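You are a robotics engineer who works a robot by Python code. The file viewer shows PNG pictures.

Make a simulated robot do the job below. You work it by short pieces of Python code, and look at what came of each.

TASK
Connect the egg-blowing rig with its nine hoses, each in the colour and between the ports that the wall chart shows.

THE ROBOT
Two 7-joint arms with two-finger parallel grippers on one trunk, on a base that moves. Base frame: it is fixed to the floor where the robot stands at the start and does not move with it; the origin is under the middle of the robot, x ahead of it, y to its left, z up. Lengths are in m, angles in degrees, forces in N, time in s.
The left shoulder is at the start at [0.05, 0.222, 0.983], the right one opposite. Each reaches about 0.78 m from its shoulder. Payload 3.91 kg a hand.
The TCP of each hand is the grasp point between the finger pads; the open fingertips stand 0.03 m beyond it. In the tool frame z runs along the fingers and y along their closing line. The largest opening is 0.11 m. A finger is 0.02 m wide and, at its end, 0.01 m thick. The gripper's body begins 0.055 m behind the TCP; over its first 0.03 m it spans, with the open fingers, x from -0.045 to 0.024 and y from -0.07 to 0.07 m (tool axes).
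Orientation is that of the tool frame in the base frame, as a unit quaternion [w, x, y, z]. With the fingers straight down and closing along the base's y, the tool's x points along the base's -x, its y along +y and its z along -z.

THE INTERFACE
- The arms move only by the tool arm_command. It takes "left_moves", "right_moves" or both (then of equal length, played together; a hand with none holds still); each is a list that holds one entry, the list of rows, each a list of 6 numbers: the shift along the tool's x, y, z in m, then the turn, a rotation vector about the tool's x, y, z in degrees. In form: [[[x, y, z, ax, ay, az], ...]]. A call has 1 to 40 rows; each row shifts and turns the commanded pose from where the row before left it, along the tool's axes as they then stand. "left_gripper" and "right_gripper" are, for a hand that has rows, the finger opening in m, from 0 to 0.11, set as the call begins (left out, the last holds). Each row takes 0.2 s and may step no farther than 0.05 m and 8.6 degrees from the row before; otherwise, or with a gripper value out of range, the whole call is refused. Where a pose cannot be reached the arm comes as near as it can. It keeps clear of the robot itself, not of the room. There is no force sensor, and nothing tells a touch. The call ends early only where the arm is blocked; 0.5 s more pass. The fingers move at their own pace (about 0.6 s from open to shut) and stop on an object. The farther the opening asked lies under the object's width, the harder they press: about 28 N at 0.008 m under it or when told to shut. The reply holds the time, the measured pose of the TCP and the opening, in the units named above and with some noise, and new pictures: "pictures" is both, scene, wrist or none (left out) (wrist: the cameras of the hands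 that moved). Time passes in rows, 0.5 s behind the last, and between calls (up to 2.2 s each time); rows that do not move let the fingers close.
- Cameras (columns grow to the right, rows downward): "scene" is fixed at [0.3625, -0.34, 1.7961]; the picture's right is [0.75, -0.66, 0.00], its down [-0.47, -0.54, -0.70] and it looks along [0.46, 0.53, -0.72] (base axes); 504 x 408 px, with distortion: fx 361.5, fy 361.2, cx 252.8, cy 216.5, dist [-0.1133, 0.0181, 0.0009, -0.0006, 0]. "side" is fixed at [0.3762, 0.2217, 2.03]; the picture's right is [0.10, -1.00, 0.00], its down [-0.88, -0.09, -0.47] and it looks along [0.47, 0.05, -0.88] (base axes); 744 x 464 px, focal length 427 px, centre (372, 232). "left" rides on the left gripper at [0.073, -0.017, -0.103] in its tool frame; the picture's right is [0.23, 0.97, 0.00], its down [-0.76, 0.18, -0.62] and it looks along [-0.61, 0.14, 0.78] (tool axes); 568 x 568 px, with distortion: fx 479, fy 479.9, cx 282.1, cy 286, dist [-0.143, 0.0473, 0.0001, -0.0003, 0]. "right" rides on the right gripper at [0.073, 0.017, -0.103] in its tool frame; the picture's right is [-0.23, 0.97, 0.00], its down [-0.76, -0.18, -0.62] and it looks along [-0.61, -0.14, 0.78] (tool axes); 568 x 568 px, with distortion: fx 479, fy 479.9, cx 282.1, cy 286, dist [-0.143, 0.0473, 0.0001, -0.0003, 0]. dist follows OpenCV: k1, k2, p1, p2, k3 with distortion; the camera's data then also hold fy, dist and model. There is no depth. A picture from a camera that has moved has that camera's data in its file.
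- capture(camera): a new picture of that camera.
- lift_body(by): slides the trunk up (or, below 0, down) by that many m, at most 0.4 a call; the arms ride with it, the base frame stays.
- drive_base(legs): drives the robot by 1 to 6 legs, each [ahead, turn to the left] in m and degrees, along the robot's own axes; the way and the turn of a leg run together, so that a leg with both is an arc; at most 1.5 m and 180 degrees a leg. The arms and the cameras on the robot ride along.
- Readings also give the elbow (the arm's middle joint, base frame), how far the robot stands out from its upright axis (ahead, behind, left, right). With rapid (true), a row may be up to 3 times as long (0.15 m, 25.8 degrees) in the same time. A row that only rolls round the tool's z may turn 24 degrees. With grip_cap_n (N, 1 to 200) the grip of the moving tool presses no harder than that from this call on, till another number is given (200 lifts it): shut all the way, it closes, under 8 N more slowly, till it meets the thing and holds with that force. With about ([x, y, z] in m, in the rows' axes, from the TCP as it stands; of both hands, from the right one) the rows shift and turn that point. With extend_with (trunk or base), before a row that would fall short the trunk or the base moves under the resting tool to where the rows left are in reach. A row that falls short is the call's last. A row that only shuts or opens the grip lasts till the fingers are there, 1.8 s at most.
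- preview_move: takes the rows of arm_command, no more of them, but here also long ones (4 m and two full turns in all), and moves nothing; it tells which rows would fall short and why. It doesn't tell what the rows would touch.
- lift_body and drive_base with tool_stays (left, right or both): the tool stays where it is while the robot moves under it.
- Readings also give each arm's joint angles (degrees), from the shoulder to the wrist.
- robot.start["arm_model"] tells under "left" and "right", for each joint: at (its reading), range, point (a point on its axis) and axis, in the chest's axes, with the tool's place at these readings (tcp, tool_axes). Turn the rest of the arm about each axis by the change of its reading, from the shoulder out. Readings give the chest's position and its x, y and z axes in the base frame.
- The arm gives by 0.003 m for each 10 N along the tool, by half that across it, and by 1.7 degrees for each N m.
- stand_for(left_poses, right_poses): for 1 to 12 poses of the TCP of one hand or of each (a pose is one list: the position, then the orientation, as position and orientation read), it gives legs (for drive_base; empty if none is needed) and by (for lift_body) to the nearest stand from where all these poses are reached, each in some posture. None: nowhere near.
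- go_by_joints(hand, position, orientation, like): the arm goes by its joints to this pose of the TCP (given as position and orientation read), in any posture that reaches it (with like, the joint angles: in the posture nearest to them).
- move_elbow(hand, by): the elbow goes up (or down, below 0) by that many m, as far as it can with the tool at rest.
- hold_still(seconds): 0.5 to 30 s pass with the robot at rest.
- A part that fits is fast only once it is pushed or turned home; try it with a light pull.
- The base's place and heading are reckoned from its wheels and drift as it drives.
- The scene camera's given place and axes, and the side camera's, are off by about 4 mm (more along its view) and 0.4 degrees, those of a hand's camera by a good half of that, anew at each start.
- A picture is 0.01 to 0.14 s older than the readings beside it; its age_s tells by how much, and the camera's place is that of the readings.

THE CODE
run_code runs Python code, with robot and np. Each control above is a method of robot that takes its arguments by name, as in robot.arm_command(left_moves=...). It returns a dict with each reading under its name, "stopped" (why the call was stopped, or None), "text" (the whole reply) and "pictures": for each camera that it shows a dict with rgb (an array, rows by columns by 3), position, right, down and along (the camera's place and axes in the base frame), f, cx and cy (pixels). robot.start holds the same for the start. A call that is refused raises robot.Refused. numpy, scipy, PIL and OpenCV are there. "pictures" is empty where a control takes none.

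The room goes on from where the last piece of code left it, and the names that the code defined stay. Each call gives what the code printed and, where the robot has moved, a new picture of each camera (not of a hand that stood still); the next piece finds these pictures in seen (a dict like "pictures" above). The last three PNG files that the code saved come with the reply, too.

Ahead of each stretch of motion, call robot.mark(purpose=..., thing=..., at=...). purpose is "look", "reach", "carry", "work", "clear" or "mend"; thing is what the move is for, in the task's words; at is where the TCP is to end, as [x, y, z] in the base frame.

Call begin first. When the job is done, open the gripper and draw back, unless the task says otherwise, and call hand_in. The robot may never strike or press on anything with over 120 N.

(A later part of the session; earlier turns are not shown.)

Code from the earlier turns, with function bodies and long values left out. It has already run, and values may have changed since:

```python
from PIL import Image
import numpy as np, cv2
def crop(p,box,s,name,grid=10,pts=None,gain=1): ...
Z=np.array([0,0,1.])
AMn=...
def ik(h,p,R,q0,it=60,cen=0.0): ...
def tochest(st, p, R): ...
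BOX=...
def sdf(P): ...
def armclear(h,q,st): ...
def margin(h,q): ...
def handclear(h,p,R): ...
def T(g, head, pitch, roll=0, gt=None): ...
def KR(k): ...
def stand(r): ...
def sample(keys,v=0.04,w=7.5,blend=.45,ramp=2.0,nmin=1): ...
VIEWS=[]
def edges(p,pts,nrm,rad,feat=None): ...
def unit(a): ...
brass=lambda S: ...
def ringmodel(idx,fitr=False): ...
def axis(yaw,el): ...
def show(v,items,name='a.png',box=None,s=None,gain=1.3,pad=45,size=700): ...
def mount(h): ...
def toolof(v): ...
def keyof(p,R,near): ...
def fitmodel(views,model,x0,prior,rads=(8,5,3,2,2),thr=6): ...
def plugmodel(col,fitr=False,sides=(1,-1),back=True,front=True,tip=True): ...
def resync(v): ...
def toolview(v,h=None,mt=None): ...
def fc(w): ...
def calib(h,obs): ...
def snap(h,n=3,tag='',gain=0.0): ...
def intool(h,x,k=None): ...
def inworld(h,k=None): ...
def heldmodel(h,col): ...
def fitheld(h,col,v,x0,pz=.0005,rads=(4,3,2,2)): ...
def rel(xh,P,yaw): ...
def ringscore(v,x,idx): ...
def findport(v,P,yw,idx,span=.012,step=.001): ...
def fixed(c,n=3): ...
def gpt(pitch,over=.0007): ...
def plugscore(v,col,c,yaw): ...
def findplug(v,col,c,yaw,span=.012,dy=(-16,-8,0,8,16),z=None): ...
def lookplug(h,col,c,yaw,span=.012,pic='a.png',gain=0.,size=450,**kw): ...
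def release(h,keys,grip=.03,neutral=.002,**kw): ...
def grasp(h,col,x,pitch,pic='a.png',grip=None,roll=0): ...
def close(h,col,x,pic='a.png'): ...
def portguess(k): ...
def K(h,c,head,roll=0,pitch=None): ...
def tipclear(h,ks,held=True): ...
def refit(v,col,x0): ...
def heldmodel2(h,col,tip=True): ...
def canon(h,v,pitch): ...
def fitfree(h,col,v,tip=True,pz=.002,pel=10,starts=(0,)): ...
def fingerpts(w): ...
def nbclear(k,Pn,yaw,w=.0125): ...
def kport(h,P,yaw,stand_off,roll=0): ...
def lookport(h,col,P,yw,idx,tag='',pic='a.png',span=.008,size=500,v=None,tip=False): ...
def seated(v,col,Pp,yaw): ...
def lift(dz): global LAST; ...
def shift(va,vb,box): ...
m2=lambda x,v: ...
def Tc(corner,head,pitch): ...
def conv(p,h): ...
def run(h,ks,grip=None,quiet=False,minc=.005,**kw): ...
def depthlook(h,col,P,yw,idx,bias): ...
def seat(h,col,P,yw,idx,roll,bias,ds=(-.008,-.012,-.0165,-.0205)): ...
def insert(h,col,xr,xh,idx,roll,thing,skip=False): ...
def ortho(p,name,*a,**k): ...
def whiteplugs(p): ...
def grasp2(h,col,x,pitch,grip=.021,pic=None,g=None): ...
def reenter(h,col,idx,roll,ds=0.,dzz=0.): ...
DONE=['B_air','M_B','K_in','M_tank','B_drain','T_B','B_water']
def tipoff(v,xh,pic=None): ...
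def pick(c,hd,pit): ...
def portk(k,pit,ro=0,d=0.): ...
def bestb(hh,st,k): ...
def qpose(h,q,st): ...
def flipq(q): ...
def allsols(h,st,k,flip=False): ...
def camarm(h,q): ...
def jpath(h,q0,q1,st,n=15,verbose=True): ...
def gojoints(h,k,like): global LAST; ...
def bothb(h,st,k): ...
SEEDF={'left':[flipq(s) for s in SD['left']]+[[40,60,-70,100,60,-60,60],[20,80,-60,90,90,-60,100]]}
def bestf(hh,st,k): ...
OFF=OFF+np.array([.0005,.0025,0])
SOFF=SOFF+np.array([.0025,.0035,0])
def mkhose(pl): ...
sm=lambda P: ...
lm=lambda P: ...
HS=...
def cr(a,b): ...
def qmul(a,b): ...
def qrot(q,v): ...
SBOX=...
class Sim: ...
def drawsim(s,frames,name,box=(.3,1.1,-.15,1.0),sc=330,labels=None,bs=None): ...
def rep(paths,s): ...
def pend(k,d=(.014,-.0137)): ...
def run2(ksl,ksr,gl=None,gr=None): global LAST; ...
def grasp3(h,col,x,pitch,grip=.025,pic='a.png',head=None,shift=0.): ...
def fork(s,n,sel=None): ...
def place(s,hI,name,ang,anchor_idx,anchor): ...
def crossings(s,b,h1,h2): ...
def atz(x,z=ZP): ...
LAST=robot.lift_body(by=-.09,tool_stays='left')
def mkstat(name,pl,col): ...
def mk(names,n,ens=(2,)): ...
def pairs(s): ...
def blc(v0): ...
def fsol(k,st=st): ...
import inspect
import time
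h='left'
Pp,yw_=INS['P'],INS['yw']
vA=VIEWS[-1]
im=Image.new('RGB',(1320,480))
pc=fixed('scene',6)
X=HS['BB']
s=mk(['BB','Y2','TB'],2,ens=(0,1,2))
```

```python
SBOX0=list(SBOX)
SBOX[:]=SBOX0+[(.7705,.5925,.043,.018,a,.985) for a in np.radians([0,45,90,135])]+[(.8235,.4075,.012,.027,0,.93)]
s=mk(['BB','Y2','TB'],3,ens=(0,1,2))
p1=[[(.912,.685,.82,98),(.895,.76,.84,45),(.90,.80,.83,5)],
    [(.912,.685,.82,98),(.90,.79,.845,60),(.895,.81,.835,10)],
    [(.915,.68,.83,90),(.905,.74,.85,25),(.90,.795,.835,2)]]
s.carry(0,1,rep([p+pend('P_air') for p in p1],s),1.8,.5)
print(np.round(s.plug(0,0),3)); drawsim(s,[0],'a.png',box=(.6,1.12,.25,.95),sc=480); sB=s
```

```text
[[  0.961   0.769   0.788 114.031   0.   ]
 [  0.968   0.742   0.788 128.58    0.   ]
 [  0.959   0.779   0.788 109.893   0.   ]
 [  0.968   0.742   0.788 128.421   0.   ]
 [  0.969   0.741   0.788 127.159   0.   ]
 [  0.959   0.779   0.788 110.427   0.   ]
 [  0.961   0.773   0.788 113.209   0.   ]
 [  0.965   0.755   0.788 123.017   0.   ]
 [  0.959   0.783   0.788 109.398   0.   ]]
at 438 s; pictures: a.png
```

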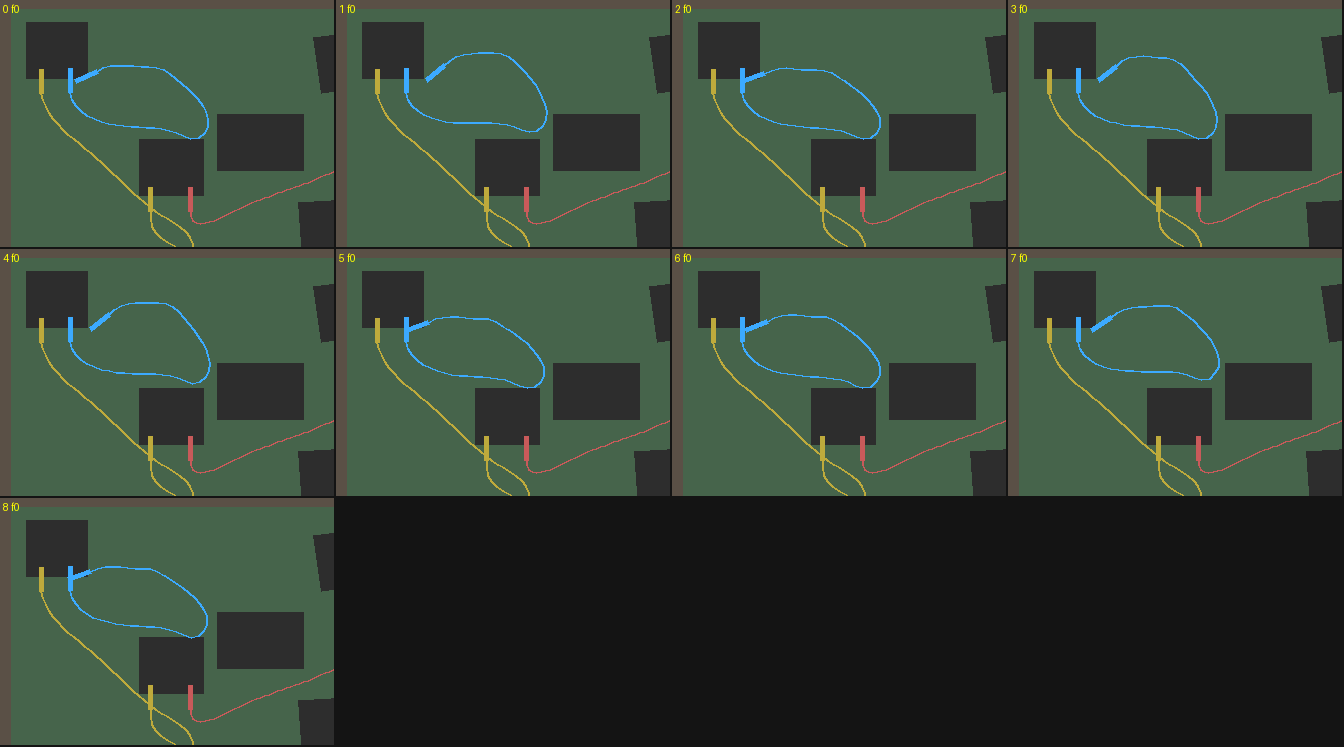

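```python
endM=[(.705,.478,.875,0),(.718,.473,.84,-2)]+pend('M_in')
pC=[[(.955,.675,.84,100),(.90,.56,.93,60),(.78,.50,.93,20)]+endM,
    [(.955,.675,.86,100),(.90,.55,.96,90),(.76,.49,.95,50)]+endM,
    [(.955,.675,.85,90),(.93,.55,.93,20),(.82,.48,.96,0)]+endM,
    [(.955,.675,.85,100),(.93,.50,.92,60),(.85,.44,.98,10),(.74,.46,.95,0)]+endM]
res={}
for en in (0,1):
    s=mk(['BB','Y2','TB'],4,ens=(0,1)); s.carry(0,en,rep(pC,s),2.6,.5); res[en]=s
    print(np.round(s.plug(0,1-en),3)); drawsim(s,[0],'ab'[en]+'.png',box=(.6,1.12,.25,.95),sc=480)
```

```text
[[  0.923   0.668   0.788  85.58    0.   ]
 [  0.923   0.667   0.788  85.252   0.   ]
 [  0.92    0.671   0.788  77.404   0.   ]
 [  0.918   0.584   0.788  84.136  -0.008]
 [  0.894   0.639   0.796  59.134 -18.942]
 [  0.902   0.632   0.799  51.117 -24.334]
 [  0.892   0.631   0.788  90.966   0.   ]
 [  0.888   0.631   0.788  88.998   0.   ]]
[[  0.964   0.686   0.788  86.291   0.   ]
 [  0.965   0.687   0.788  83.551   0.   ]
 [  0.962   0.691   0.788  60.615   0.   ]
 [  0.966   0.683   0.788  89.457   0.   ]
 [  0.936   0.64    0.788  38.669   0.   ]
 [  0.924   0.635   0.796  39.688 -18.118]
 [  0.945   0.641   0.788  70.766   0.   ]
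 [  0.966   0.68    0.788  61.684   0.   ]]
at 438 s; pictures: a.png, b.png
```

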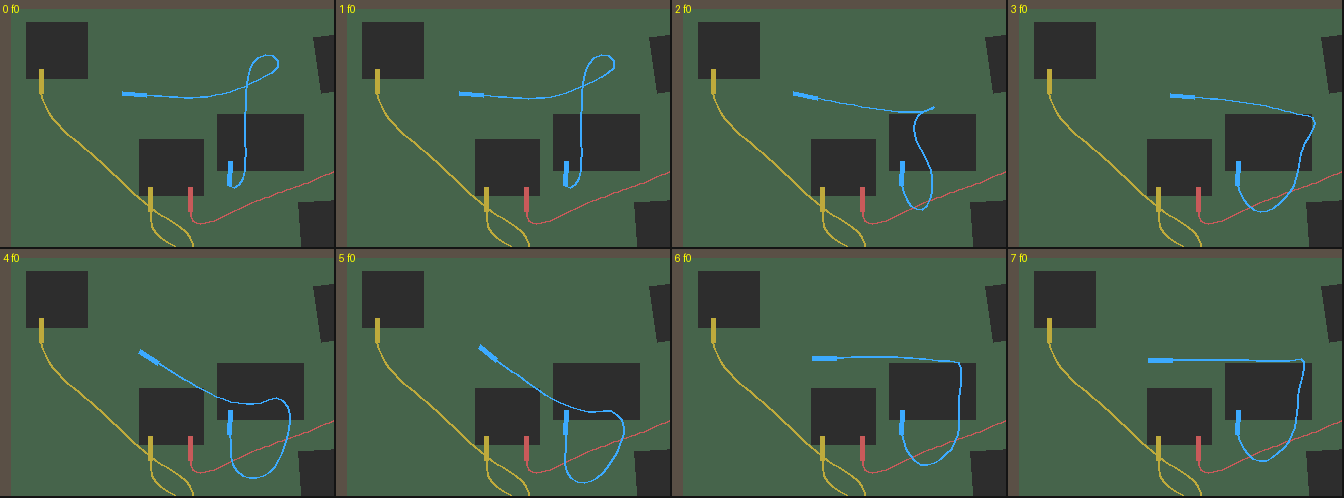

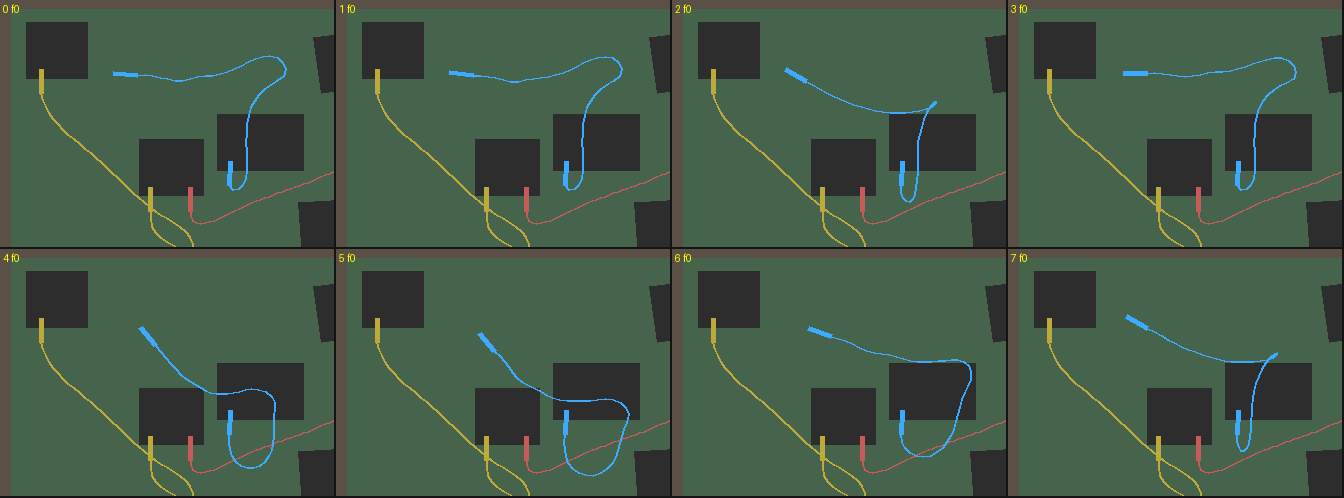

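```python
rng=np.random.default_rng(1)
def graspq(s,hI,en):
    out=[]
    PL=s.plug(hI,en)
    for b in range(s.B):
        c=PL[b]; a=axis(c[3],0); l=np.cross(Z,a); dmin=9
        for j in range(s.H):
            X=s.x[:,b,j].T.astype(float)
            if j==hI: X=X[7:] if en==0 else X[:-7]
            X=np.vstack([X,(X[1:]+X[:-1])/2]); d=X-c[:3]; al=d@a; la=d@l
            dd=np.hypot(np.maximum(np.abs(al+.01)-.025,0),np.maximum(np.abs(la)-.02,0)); dmin=min(dmin,dd.min())
        g=pick(c[:2]-SOFF[:2],c[3],35); hc=handclear('left',g[:3]-OFF,KR(g))[0]; D,N=sdf(fingerpts(.026)@KR(g).T+g[:3]-OFF)
        out.append((dmin,hc,D[:-1].min(),c[0],c[1],c[2],c[3]))
    return np.array(out)
def rpath(en):
    c0=(.9602,.682) if en==0 else (.917,.67)
    return [(c0[0]-.002,c0[1]+rng.uniform(-.02,.01),rng.uniform(.82,.86),100),(rng.uniform(.86,.95),rng.uniform(.62,.78),rng.uniform(.83,.95),rng.uniform(0,105)),(rng.uniform(.85,.91),rng.uniform(.76,.84),rng.uniform(.835,.92),rng.uniform(-20,60)),(.905,.803,.83,2)]
RS={}
for en in (0,1):
    t0=time.time(); pp=[rpath(en) for i in range(30)]
    s=mk(['BB','Y2'],30,ens=(0,1)); s.carry(0,en,rep([p+pend('P_air') for p in pp],s),1.8,.4)
    q=graspq(s,0,1-en); sc=q[:,:3].min(1).reshape(-1,2).min(1); o=np.argsort(-sc)[:6]; RS[en]=(pp,s,q,sc)
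    print(en,time.time()-t0)
    for i in o: print(i,round(sc[i],3),np.round(pp[i][:3],3).tolist(),np.round(q[2*i:2*i+2],3).tolist())
    drawsim(s,[0],'ab'[en]+'.png',box=(.6,1.12,.25,.95),sc=480,bs=[j for i in o for j in (2*i,2*i+1)])
```

```text
0 10.499878406524658
1 0.0 [[0.958, 0.685, 0.842, 100.0], [0.89, 0.746, 0.866, 47.617], [0.858, 0.792, 0.852, 0.985]] [[0.0, 0.017, 0.008, 0.929, 0.805, 0.788, 52.718], [0.0, 0.025, 0.012, 0.925, 0.788, 0.788, 47.716]]
3 0.0 [[0.958, 0.677, 0.825, 100.0], [0.916, 0.744, 0.904, 96.316], [0.852, 0.802, 0.874, -15.012]] [[0.0, 0.003, 0.012, 0.924, 0.833, 0.788, 60.41], [0.0, 0.024, 0.062, 0.873, 0.819, 0.788, 66.637]]
5 0.0 [[0.958, 0.682, 0.851, 100.0], [0.877, 0.748, 0.853, 8.563], [0.901, 0.829, 0.91, 17.753]] [[0.0, 0.001, 0.006, 0.93, 0.844, 0.788, 56.073], [0.0, 0.008, 0.015, 0.921, 0.845, 0.788, 58.352]]
4 0.0 [[0.958, 0.681, 0.854, 100.0], [0.913, 0.662, 0.931, 53.497], [0.881, 0.82, 0.848, 45.57]] [[0.0, 0.025, 0.007, 0.93, 0.797, 0.788, 49.388], [0.008, 0.017, 0.007, 0.932, 0.771, 0.788, 48.109]]
7 0.0 [[0.958, 0.667, 0.839, 100.0], [0.941, 0.688, 0.901, 2.572], [0.89, 0.834, 0.905, 50.842]] [[0.0, 0.03, 0.013, 0.924, 0.794, 0.788, 47.551], [0.0, 0.022, 0.02, 0.917, 0.79, 0.788, 51.964]]
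11 0.0 [[0.958, 0.67, 0.823, 100.0], [0.883, 0.742, 0.914, 13.511], [0.873, 0.794, 0.892, 16.474]] [[0.0, 0.018, 0.006, 0.931, 0.801, 0.788, 53.942], [0.0, 0.025, 0.01, 0.927, 0.786, 0.788, 47.705]]
1 9.16353964805603
23 0.004 [[0.915, 0.66, 0.844, 100.0], [0.926, 0.641, 0.869, 99.194], [0.908, 0.839, 0.839, 46.121]] [[0.039, 0.015, 0.004, 0.972, 0.741, 0.788, 126.491], [0.039, 0.016, 0.004, 0.974, 0.741, 0.788, 125.898]]
28 0.004 [[0.915, 0.666, 0.835, 100.0], [0.938, 0.766, 0.906, 103.007], [0.894, 0.826, 0.911, 1.752]] [[0.04, 0.019, 0.005, 0.976, 0.741, 0.788, 123.349], [0.038, 0.015, 0.004, 0.968, 0.741, 0.788, 126.547]]
8 0.002 [[0.915, 0.661, 0.858, 100.0], [0.933, 0.777, 0.854, 50.103], [0.873, 0.809, 0.856, -11.962]] [[0.039, 0.015, 0.004, 0.974, 0.741, 0.788, 126.588], [0.037, 0.011, 0.002, 0.972, 0.742, 0.788, 129.602]]
16 0.002 [[0.915, 0.672, 0.836, 100.0], [0.886, 0.774, 0.862, 74.988], [0.908, 0.821, 0.895, 37.857]] [[0.038, 0.014, 0.003, 0.971, 0.742, 0.788, 127.253], [0.037, 0.01, 0.002, 0.97, 0.742, 0.788, 130.407]]
21 0.001 [[0.915, 0.661, 0.833, 100.0], [0.925, 0.671, 0.913, 56.552], [0.903, 0.819, 0.87, 18.793]] [[0.036, 0.008, 0.001, 0.968, 0.743, 0.788, 131.871], [0.038, 0.012, 0.003, 0.969, 0.742, 0.788, 128.553]]
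3 -0.009 [[0.915, 0.658, 0.843, 100.0], [0.932, 0.663, 0.864, 86.571], [0.895, 0.77, 0.904, 46.5]] [[0.038, 0.014, 0.003, 0.967, 0.742, 0.788, 127.391], [0.026, 0.006, -0.009, 0.965, 0.754, 0.788, 122.858]]
at 438 s; pictures: a.png, b.png
```

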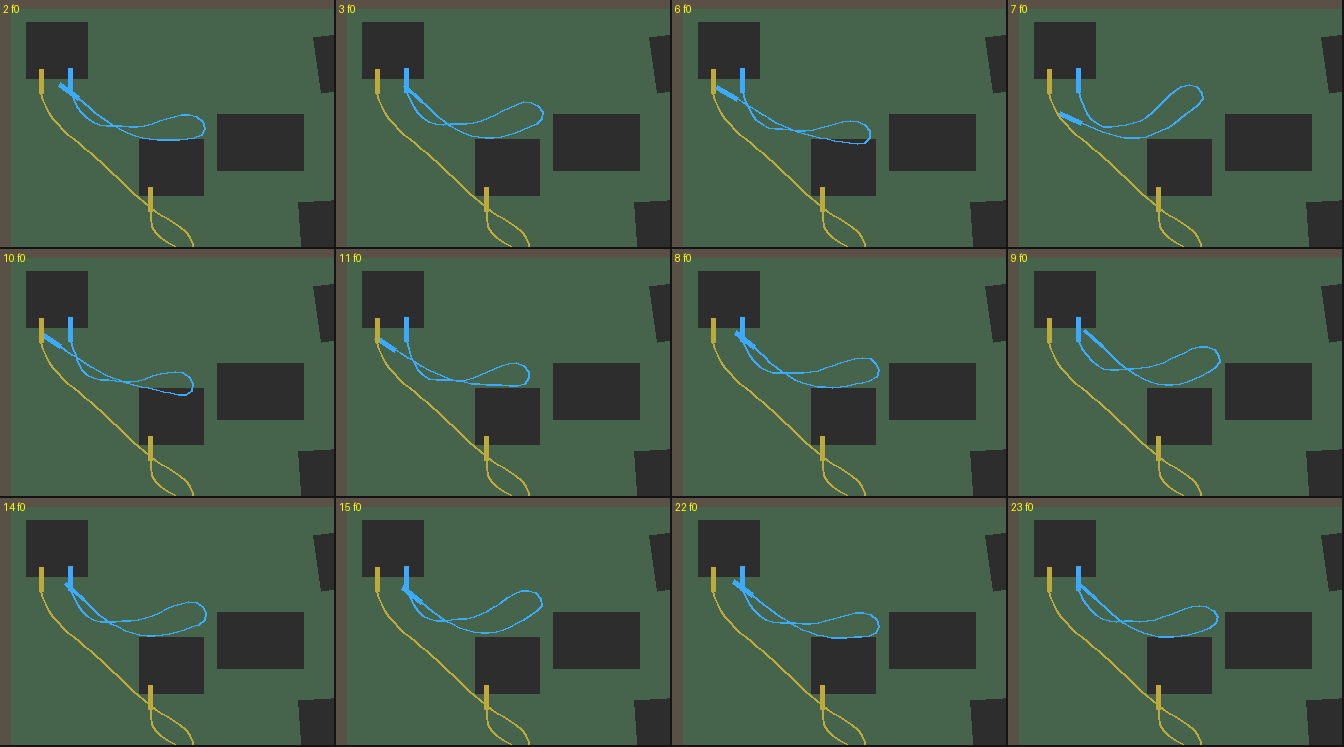

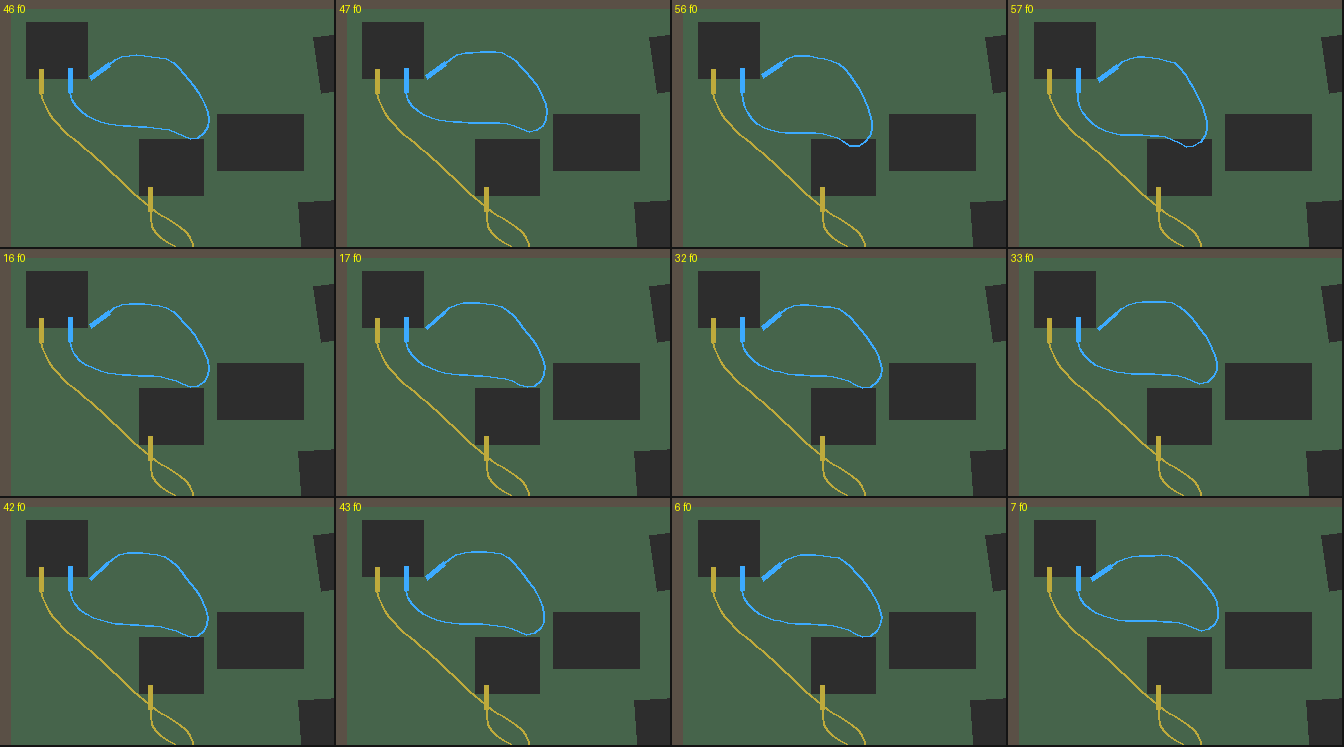

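```python
def Kp(c,hd,pit=35,ro=0): return T(np.array(c,float),hd,pit,ro)
def pathclear(p,c0,pit=35):
    keys=[Kp(c0[:3],c0[3],pit)]+[Kp(a[:3],a[3],pit) for a in p]; ks=sample(keys,v=.02,w=4)
    hc=min(handclear('left',k[:3]-OFF,KR(k)) for k in ks[2:]); fc=9
    for k in ks[2:]:
        Pq=np.r_[fingerpts(.013),gpt(pit)+np.outer(np.linspace(-.025,.027,6),[np.cos(np.radians(pit)),0,np.sin(np.radians(pit))])]; D,N=sdf(Pq@KR(k).T+k[:3]-OFF); fc=min(fc,D[:-1].min())
    return hc,fc
C0={0:(.958,.68,.789,104),1:(.915,.668,.789,103)}
def rpathM(en):
    while True:
        p=[(C0[en][0]-.002,C0[en][1]-.012,rng.uniform(.83,.86),103),(rng.uniform(.89,.94),rng.uniform(.52,.60),rng.uniform(.89,.94),rng.uniform(70,135)),
           (rng.uniform(.79,.85),rng.uniform(.47,.52),rng.uniform(.905,.96),rng.uniform(40,150)),(rng.uniform(.66,.72),rng.uniform(.46,.52),rng.uniform(.895,.94),rng.uniform(20,100)),(rng.uniform(.67,.70),rng.uniform(.465,.485),.865,5),(.715,.472,.838,-2)]
        hc,fc=pathclear(p,C0[en])
        if hc[0]>.022 and fc>.014: return p
RM={}
for en in (0,1):
    t0=time.time(); pp=[rpathM(en) for i in range(24)]
    s=mk(['BB','TB'],24,ens=(0,1)); s.carry(0,en,rep([p+pend('M_in') for p in pp],s),2.8,.4)
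    q=graspq(s,0,1-en); sc=q[:,:3].min(1).reshape(-1,2).min(1)
    vv=[]
    for b in range(s.B):
        X=s.x[:,b,0].T; X=X[::-1] if en else X; i=np.argmax(X[3:,0]>.8235)+3; vv.append(X[i,1])
    vv=np.array(vv).reshape(-1,2); RM[en]=(pp,s,q,sc,vv); o=np.argsort(-(np.minimum(sc,.02)*3+vv.min(1)))[:6]
    print(en,time.time()-t0,np.round(vv.min(1),2),np.round(sc,2))
    for i in o: print(i,round(sc[i],3),np.round(vv[i],3),np.round(pp[i][1:5],3).tolist(),np.round(q[2*i:2*i+2,3:],3).tolist())
    drawsim(s,[0],'ab'[en]+'.png',box=(.6,1.12,.25,.95),sc=480,bs=[j for i in o for j in (2*i,2*i+1)])
```

```text
0 24.80193853378296 [0.44 0.44 0.44 0.44 0.31 0.44 0.44 0.44 0.33 0.44 0.35 0.26 0.44 0.44 0.44 0.44 0.44 0.44 0.44 0.44 0.35 0.44 0.44 0.44] [ 0.02  0.02  0.03  0.03 -0.01  0.02  0.03  0.02  0.01  0.02  0.02 -0.02  0.03  0.03  0.02  0.02  0.02  0.02  0.03  0.03  0.01  0.03  0.02  0.03]
0 0.023 [0.442 0.442] [[0.892, 0.582, 0.938, 84.706], [0.8, 0.487, 0.91, 111.471], [0.682, 0.494, 0.936, 88.926], [0.698, 0.484, 0.865, 5.0]] [[0.92, 0.673, 0.788, 80.984], [0.925, 0.675, 0.788, 79.247]]
19 0.026 [0.442 0.442] [[0.924, 0.539, 0.926, 101.914], [0.83, 0.517, 0.918, 84.355], [0.677, 0.463, 0.923, 70.282], [0.7, 0.477, 0.865, 5.0]] [[0.925, 0.662, 0.788, 79.471], [0.929, 0.667, 0.788, 76.619]]
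18 0.026 [0.442 0.442] [[0.901, 0.595, 0.921, 98.863], [0.794, 0.489, 0.953, 73.294], [0.679, 0.496, 0.906, 64.555], [0.693, 0.471, 0.865, 5.0]] [[0.922, 0.669, 0.788, 80.737], [0.929, 0.674, 0.788, 77.734]]
12 0.031 [0.442 0.442] [[0.928, 0.539, 0.907, 107.657], [0.85, 0.485, 0.931, 109.02], [0.701, 0.473, 0.922, 63.529], [0.69, 0.467, 0.865, 5.0]] [[0.922, 0.659, 0.788, 85.838], [0.93, 0.66, 0.789, 79.375]]
3 0.025 [0.442 0.441] [[0.92, 0.571, 0.912, 127.651], [0.84, 0.517, 0.93, 120.309], [0.686, 0.477, 0.924, 95.679], [0.694, 0.471, 0.865, 5.0]] [[0.923, 0.665, 0.788, 79.924], [0.927, 0.668, 0.788, 81.159]]
21 0.03 [0.441 0.441] [[0.914, 0.597, 0.928, 99.908], [0.824, 0.486, 0.959, 82.453], [0.713, 0.499, 0.936, 48.365], [0.683, 0.472, 0.865, 5.0]] [[0.921, 0.669, 0.788, 84.985], [0.927, 0.672, 0.788, 83.453]]
1 22.563907623291016 [0.44 0.32 0.44 0.26 0.44 0.52 0.44 0.44 0.44 0.34 0.44 0.44 0.44 0.44 0.28 0.44 0.27 0.44 0.44 0.44 0.44 0.44 0.44 0.44] [ 0.04  0.03 -0.03 -0.01  0.04 -0.03  0.03  0.03  0.04  0.02  0.03  0.04  0.03  0.03  0.    0.03 -0.01  0.02  0.03  0.03  0.04  0.03  0.03  0.03]
23 0.029 [0.438 0.438] [[0.917, 0.555, 0.93, 75.46], [0.812, 0.492, 0.938, 139.87], [0.678, 0.481, 0.925, 36.717], [0.685, 0.471, 0.865, 5.0]] [[0.973, 0.702, 0.788, 53.715], [0.98, 0.701, 0.788, 57.933]]
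17 0.024 [0.438 0.438] [[0.892, 0.582, 0.926, 89.306], [0.818, 0.507, 0.951, 67.249], [0.706, 0.485, 0.938, 90.269], [0.681, 0.472, 0.865, 5.0]] [[0.966, 0.686, 0.788, 54.747], [0.975, 0.686, 0.788, 59.775]]
18 0.033 [0.438 0.438] [[0.913, 0.54, 0.917, 126.181], [0.794, 0.503, 0.913, 64.758], [0.711, 0.464, 0.928, 24.628], [0.685, 0.477, 0.865, 5.0]] [[0.973, 0.698, 0.788, 56.004], [0.97, 0.709, 0.788, 59.886]]
0 0.039 [0.438 0.438] [[0.909, 0.554, 0.938, 114.48], [0.833, 0.52, 0.917, 106.388], [0.666, 0.47, 0.926, 86.079], [0.689, 0.477, 0.865, 5.0]] [[0.966, 0.697, 0.788, 62.778], [0.976, 0.695, 0.788, 58.824]]
21 0.026 [0.438 0.438] [[0.902, 0.531, 0.927, 114.007], [0.817, 0.502, 0.957, 132.61], [0.694, 0.515, 0.936, 81.692], [0.674, 0.476, 0.865, 5.0]] [[0.97, 0.692, 0.788, 53.309], [0.978, 0.693, 0.788, 58.908]]
20 0.036 [0.438 0.438] [[0.922, 0.561, 0.94, 86.616], [0.823, 0.509, 0.916, 130.549], [0.693, 0.466, 0.939, 52.948], [0.684, 0.481, 0.865, 5.0]] [[0.971, 0.698, 0.788, 59.103], [0.978, 0.696, 0.788, 57.282]]
at 438 s; pictures: a.png, b.png
```

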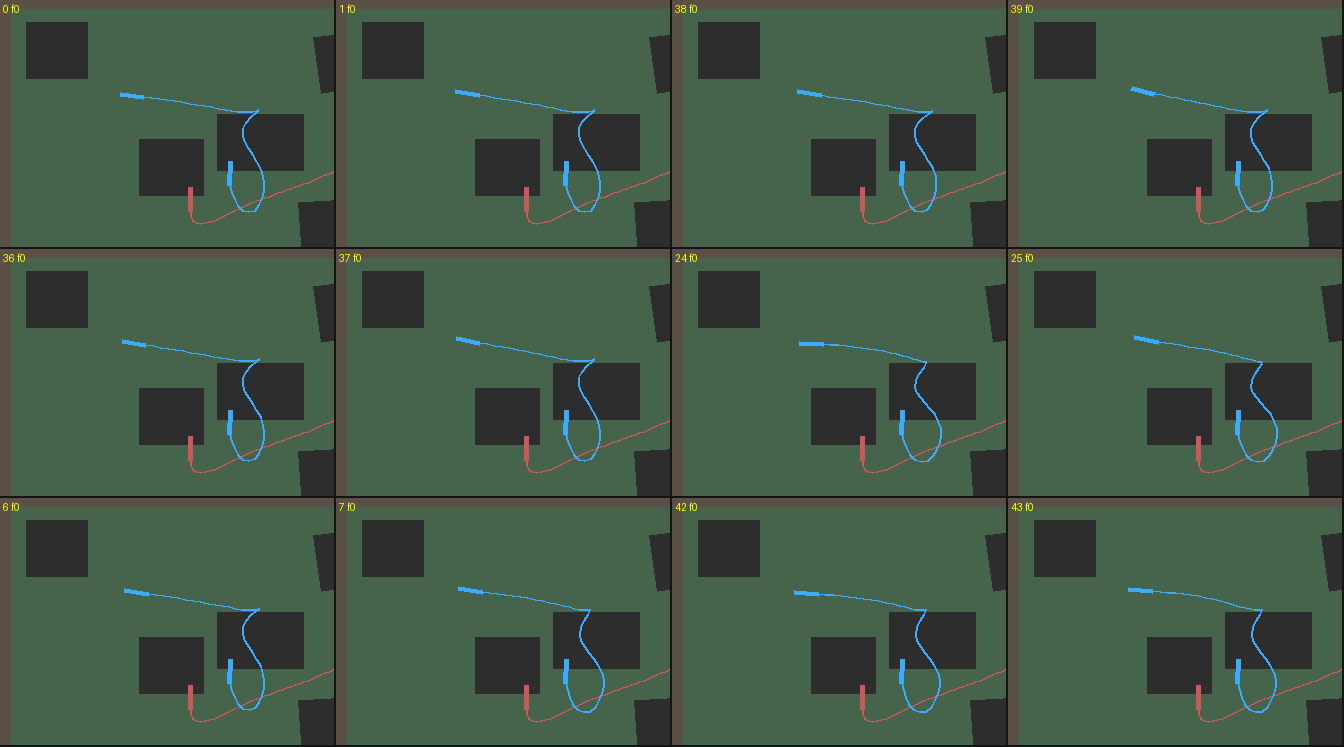

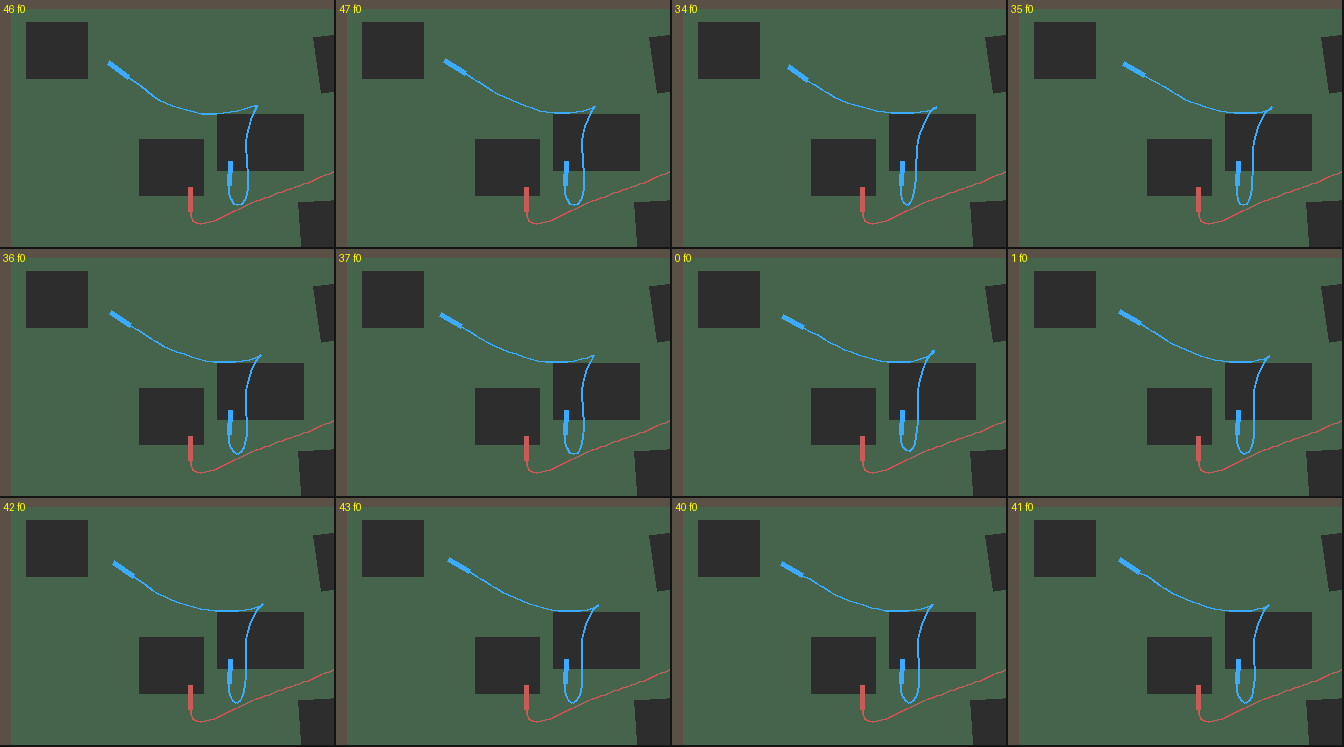

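```python
p2=[[(.92,.685,.82,80),(.90,.76,.84,40),(.90,.80,.83,4)],[(.92,.68,.85,80),(.90,.75,.88,40),(.90,.80,.84,4)]]
for en,sel in ((0,[24,25,38,39]),(1,[0,1,36,37])):
    s=fork(RM[en][1],2,sel=sel); pp=p2 if en==0 else [[(.96,.70,.82,58)]+p[1:] for p in p2]
    s.carry(0,1-en,rep([p+pend('P_air') for p in pp],s),1.8,.5); drawsim(s,[0],'ab'[en]+'.png',box=(.6,1.12,.25,.95),sc=480)
    print(en,np.round([np.linalg.norm(np.diff(s.x[:,b,0,1:-1],axis=1),axis=0).sum() for b in range(s.B)],4))
poses=[Kp((.958,.68,.789),104,36),Kp((.92,.56,.915),105,36),Kp((.83,.505,.925),95,36),Kp((.69,.48,.92),60,36),portk('M_in',36,0,.014),portk('M_in',36,0,-.008),Kp((.92,.667,.789),80,36),portk('P_air',36,0,.02),portk('P_air',36,0,-.008)]
for ro in (0,10,20): k=portk('M_in',36,ro,-.002); print(ro,handclear('left',k[:3]-OFF,KR(k)))
st0=stand(LAST); print(st0)
t0=time.time(); R_=[]
for su in (.22,.26,.30):
  for sv in (.34,.40,.46,.52):
    for sh in (-45,-26,-10):
      for sz in (1.16,1.23):
        st=(su,sv,sh,sz); m=[]
        for k in poses:
            b=bestf('left',st,k)[0]; m.append(b)
            if b<0: break
        if min(m)>0: R_.append((min(m),st,np.round(m)))
R_.sort(key=lambda r:-r[0]); print(time.time()-t0)
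for r in R_[:25]: print(r)
```

```text
0 [0.6412 0.6411 0.6416 0.6415 0.6412 0.6411 0.6416 0.6416]
1 [0.6372 0.6372 0.637  0.637  0.6371 0.6371 0.637  0.6373]
0 (np.float64(0.008526263056045424), 'T:body')
10 (np.float64(0.0160643612705691), 'T:body')
20 (np.float64(0.02809143792166978), 'T:body')
(np.float64(0.13651564446536155), np.float64(0.4563574024996275), np.float64(-25.856904773285084), np.float64(1.2178))
6.22953200340271
at 438 s; pictures: a.png, b.png
```

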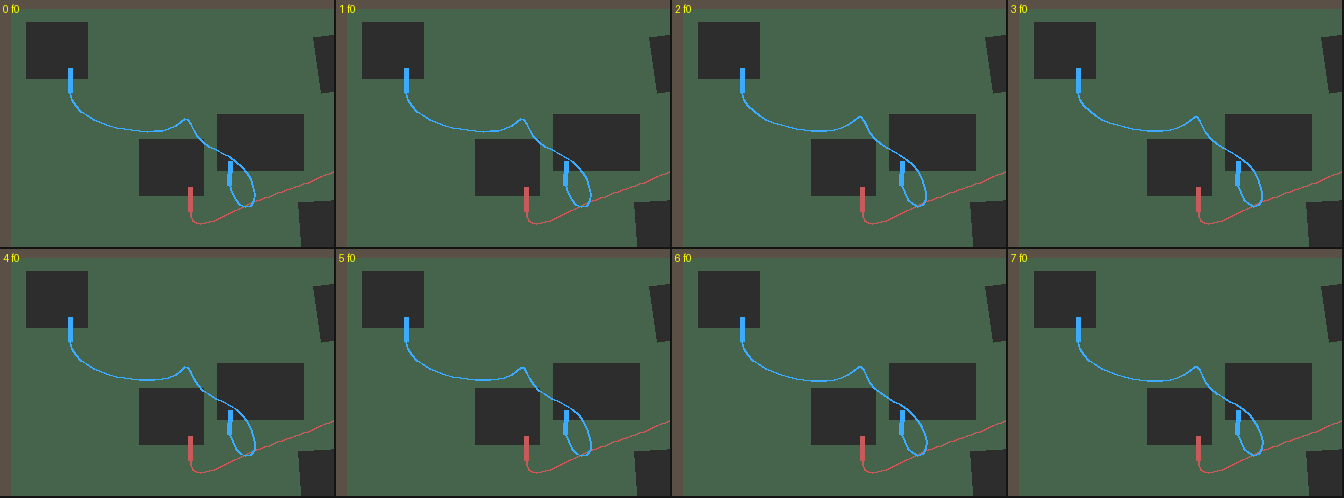

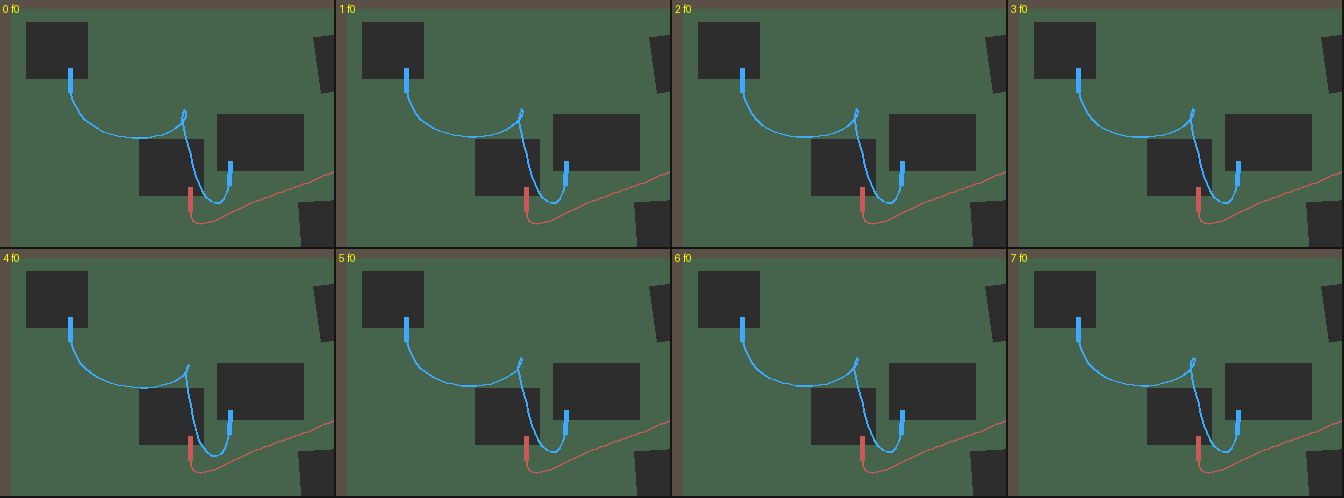

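```python
names=['bB1','bB2','w1','w2','w3','Min','Min20','b2b','b1b','Pair','Pair+']
poses=[Kp((.958,.68,.789),104,36),Kp((.915,.668,.789),103,36),Kp((.91,.56,.915),100,36),Kp((.83,.505,.925),95,36),Kp((.69,.48,.92),60,36),portk('M_in',36,0,.014),portk('M_in',36,20,.014),Kp((.92,.667,.789),80,36),Kp((.968,.695,.789),58,36),portk('P_air',36,0,.02),portk('P_air',36,0,-.008)]
print(names)
for st in [(su,sv,sh,sz) for su in (.27,.31) for sv in (.38,.46,.54) for sh in (-60,-45,-26) for sz in (1.10,1.18)]:
    row=[]
    for k in poses:
        pc_,Rc_=tochest(st,k[:3],KR(k)); d=np.linalg.norm(pc_-0.19*Rc_[:,2]-AMn['left']['pt'][1]); row.append('%3.0f/%.2f'%(bestf('left',st,k)[0],d))
    print(st,' '.join(row))
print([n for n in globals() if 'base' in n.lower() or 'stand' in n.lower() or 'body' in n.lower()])
```

```text
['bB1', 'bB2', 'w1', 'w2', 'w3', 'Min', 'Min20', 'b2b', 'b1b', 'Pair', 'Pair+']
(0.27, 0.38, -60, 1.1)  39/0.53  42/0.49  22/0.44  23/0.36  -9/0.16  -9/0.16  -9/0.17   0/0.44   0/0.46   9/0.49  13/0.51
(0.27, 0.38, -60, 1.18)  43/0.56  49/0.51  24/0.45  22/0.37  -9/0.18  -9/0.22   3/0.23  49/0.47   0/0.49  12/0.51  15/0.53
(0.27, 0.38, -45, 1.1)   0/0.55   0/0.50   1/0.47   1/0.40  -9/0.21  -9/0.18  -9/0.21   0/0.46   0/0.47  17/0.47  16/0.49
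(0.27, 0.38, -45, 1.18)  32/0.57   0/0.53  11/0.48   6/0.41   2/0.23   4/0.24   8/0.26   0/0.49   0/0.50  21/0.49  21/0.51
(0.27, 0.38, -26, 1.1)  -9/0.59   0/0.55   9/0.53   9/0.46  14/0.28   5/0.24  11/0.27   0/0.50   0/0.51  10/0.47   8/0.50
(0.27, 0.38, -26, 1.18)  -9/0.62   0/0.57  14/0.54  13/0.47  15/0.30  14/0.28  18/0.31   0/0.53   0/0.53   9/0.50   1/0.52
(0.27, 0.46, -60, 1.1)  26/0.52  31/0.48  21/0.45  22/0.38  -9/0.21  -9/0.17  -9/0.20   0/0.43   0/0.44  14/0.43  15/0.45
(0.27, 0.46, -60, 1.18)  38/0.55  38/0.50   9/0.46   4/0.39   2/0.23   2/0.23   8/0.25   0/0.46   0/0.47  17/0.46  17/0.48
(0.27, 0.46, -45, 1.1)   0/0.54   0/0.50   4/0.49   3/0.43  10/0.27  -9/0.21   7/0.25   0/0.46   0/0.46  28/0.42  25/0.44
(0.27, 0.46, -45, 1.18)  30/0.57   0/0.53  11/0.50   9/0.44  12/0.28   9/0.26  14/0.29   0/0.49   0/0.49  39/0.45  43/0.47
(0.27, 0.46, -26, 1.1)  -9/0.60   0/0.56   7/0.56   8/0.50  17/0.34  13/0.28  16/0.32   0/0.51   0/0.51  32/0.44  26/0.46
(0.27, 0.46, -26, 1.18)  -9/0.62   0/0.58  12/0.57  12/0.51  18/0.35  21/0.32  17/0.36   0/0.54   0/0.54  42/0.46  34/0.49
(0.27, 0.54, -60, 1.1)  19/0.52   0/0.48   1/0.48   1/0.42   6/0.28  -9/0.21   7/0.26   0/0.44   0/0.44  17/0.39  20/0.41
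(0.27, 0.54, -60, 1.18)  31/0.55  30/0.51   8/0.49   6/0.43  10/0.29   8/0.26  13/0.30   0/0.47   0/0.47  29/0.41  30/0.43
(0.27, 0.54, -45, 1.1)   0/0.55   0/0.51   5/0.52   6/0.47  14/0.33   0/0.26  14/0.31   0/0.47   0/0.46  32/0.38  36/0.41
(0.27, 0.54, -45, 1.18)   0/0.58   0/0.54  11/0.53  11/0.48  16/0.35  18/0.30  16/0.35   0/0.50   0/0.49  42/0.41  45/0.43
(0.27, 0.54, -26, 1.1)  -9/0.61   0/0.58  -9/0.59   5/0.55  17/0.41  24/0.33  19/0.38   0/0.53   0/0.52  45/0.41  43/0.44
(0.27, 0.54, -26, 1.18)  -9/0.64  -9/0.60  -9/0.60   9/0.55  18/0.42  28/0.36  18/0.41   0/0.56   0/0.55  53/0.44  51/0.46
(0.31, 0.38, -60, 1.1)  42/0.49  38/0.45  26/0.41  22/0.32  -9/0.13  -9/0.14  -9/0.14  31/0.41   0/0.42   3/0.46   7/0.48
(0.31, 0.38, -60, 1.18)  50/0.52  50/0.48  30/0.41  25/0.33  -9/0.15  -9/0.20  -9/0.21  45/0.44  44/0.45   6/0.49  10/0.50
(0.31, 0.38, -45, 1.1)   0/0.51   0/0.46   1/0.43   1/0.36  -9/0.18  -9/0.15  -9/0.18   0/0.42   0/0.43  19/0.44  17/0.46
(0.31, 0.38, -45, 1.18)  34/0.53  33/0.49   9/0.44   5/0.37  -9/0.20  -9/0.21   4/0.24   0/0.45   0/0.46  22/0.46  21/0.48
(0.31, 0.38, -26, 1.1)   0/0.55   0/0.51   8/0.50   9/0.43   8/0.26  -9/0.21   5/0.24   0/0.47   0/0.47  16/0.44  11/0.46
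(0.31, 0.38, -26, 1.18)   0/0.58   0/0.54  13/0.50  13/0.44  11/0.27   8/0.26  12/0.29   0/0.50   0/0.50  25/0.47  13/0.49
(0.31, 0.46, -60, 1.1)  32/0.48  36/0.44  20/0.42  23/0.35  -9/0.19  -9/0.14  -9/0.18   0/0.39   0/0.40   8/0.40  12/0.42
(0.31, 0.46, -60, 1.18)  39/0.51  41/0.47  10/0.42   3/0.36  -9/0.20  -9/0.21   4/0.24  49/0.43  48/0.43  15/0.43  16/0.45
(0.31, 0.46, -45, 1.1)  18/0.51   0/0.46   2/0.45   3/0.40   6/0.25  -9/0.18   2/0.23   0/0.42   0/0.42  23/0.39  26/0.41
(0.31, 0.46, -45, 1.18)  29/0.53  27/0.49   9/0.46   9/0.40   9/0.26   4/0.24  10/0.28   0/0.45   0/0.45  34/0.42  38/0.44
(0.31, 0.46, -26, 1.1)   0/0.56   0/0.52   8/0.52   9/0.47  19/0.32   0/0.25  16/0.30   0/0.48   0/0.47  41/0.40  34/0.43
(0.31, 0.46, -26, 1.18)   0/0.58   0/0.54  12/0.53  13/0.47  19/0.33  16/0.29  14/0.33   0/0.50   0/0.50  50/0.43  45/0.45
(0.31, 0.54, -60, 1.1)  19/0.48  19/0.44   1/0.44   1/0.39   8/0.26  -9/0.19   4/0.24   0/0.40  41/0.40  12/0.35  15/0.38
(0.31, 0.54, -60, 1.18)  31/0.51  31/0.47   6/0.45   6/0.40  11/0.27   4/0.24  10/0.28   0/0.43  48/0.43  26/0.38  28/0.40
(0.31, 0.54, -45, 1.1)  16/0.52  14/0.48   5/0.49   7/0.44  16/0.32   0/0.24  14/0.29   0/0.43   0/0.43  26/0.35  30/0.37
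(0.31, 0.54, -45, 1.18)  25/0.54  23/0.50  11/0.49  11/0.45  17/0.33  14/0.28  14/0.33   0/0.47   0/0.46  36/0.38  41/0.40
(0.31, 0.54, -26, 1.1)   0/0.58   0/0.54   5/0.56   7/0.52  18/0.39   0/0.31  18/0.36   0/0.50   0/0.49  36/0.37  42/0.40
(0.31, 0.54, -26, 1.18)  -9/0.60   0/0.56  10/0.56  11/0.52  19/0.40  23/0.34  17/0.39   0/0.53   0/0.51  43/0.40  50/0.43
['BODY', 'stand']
at 438 s; pictures: none, as the robot has not moved
```

```python
print(robot.start['stands out'], LAST['stands out'], LAST['trunk travel left (down, up)'])
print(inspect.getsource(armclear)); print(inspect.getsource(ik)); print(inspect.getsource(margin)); print(SEEDF)
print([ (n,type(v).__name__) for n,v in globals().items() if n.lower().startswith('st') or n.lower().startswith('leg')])
pc=fixed('scene',4); crop(pc,(0,150,260,408),4,'a.png',gain=1.4)
```

```text
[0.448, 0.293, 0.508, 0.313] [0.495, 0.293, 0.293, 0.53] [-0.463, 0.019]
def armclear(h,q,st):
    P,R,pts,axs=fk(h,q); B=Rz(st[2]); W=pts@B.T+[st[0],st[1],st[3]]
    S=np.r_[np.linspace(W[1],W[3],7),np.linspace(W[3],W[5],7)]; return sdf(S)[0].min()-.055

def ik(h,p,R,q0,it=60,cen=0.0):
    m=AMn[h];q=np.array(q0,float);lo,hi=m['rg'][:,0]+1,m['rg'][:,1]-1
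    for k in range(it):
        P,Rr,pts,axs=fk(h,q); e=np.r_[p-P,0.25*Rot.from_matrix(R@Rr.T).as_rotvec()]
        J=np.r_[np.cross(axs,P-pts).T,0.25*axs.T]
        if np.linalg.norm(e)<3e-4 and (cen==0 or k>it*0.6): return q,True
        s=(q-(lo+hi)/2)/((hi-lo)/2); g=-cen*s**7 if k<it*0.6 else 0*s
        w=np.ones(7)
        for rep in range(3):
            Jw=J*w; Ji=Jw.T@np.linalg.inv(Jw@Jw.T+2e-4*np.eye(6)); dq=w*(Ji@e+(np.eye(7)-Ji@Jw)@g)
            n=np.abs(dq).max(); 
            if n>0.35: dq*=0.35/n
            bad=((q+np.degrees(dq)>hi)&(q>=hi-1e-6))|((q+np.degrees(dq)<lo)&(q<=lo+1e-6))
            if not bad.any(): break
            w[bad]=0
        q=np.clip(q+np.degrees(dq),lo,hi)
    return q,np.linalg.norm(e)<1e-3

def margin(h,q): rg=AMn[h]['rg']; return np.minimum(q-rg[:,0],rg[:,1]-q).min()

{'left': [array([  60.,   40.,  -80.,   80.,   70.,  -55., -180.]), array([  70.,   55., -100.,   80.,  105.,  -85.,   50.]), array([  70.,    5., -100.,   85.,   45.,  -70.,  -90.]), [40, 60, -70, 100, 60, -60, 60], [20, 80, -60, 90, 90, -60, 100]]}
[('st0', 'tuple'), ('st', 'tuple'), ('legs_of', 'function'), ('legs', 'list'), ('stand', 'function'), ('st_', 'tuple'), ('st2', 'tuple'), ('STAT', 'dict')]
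at 438 s; pictures: a.png
```

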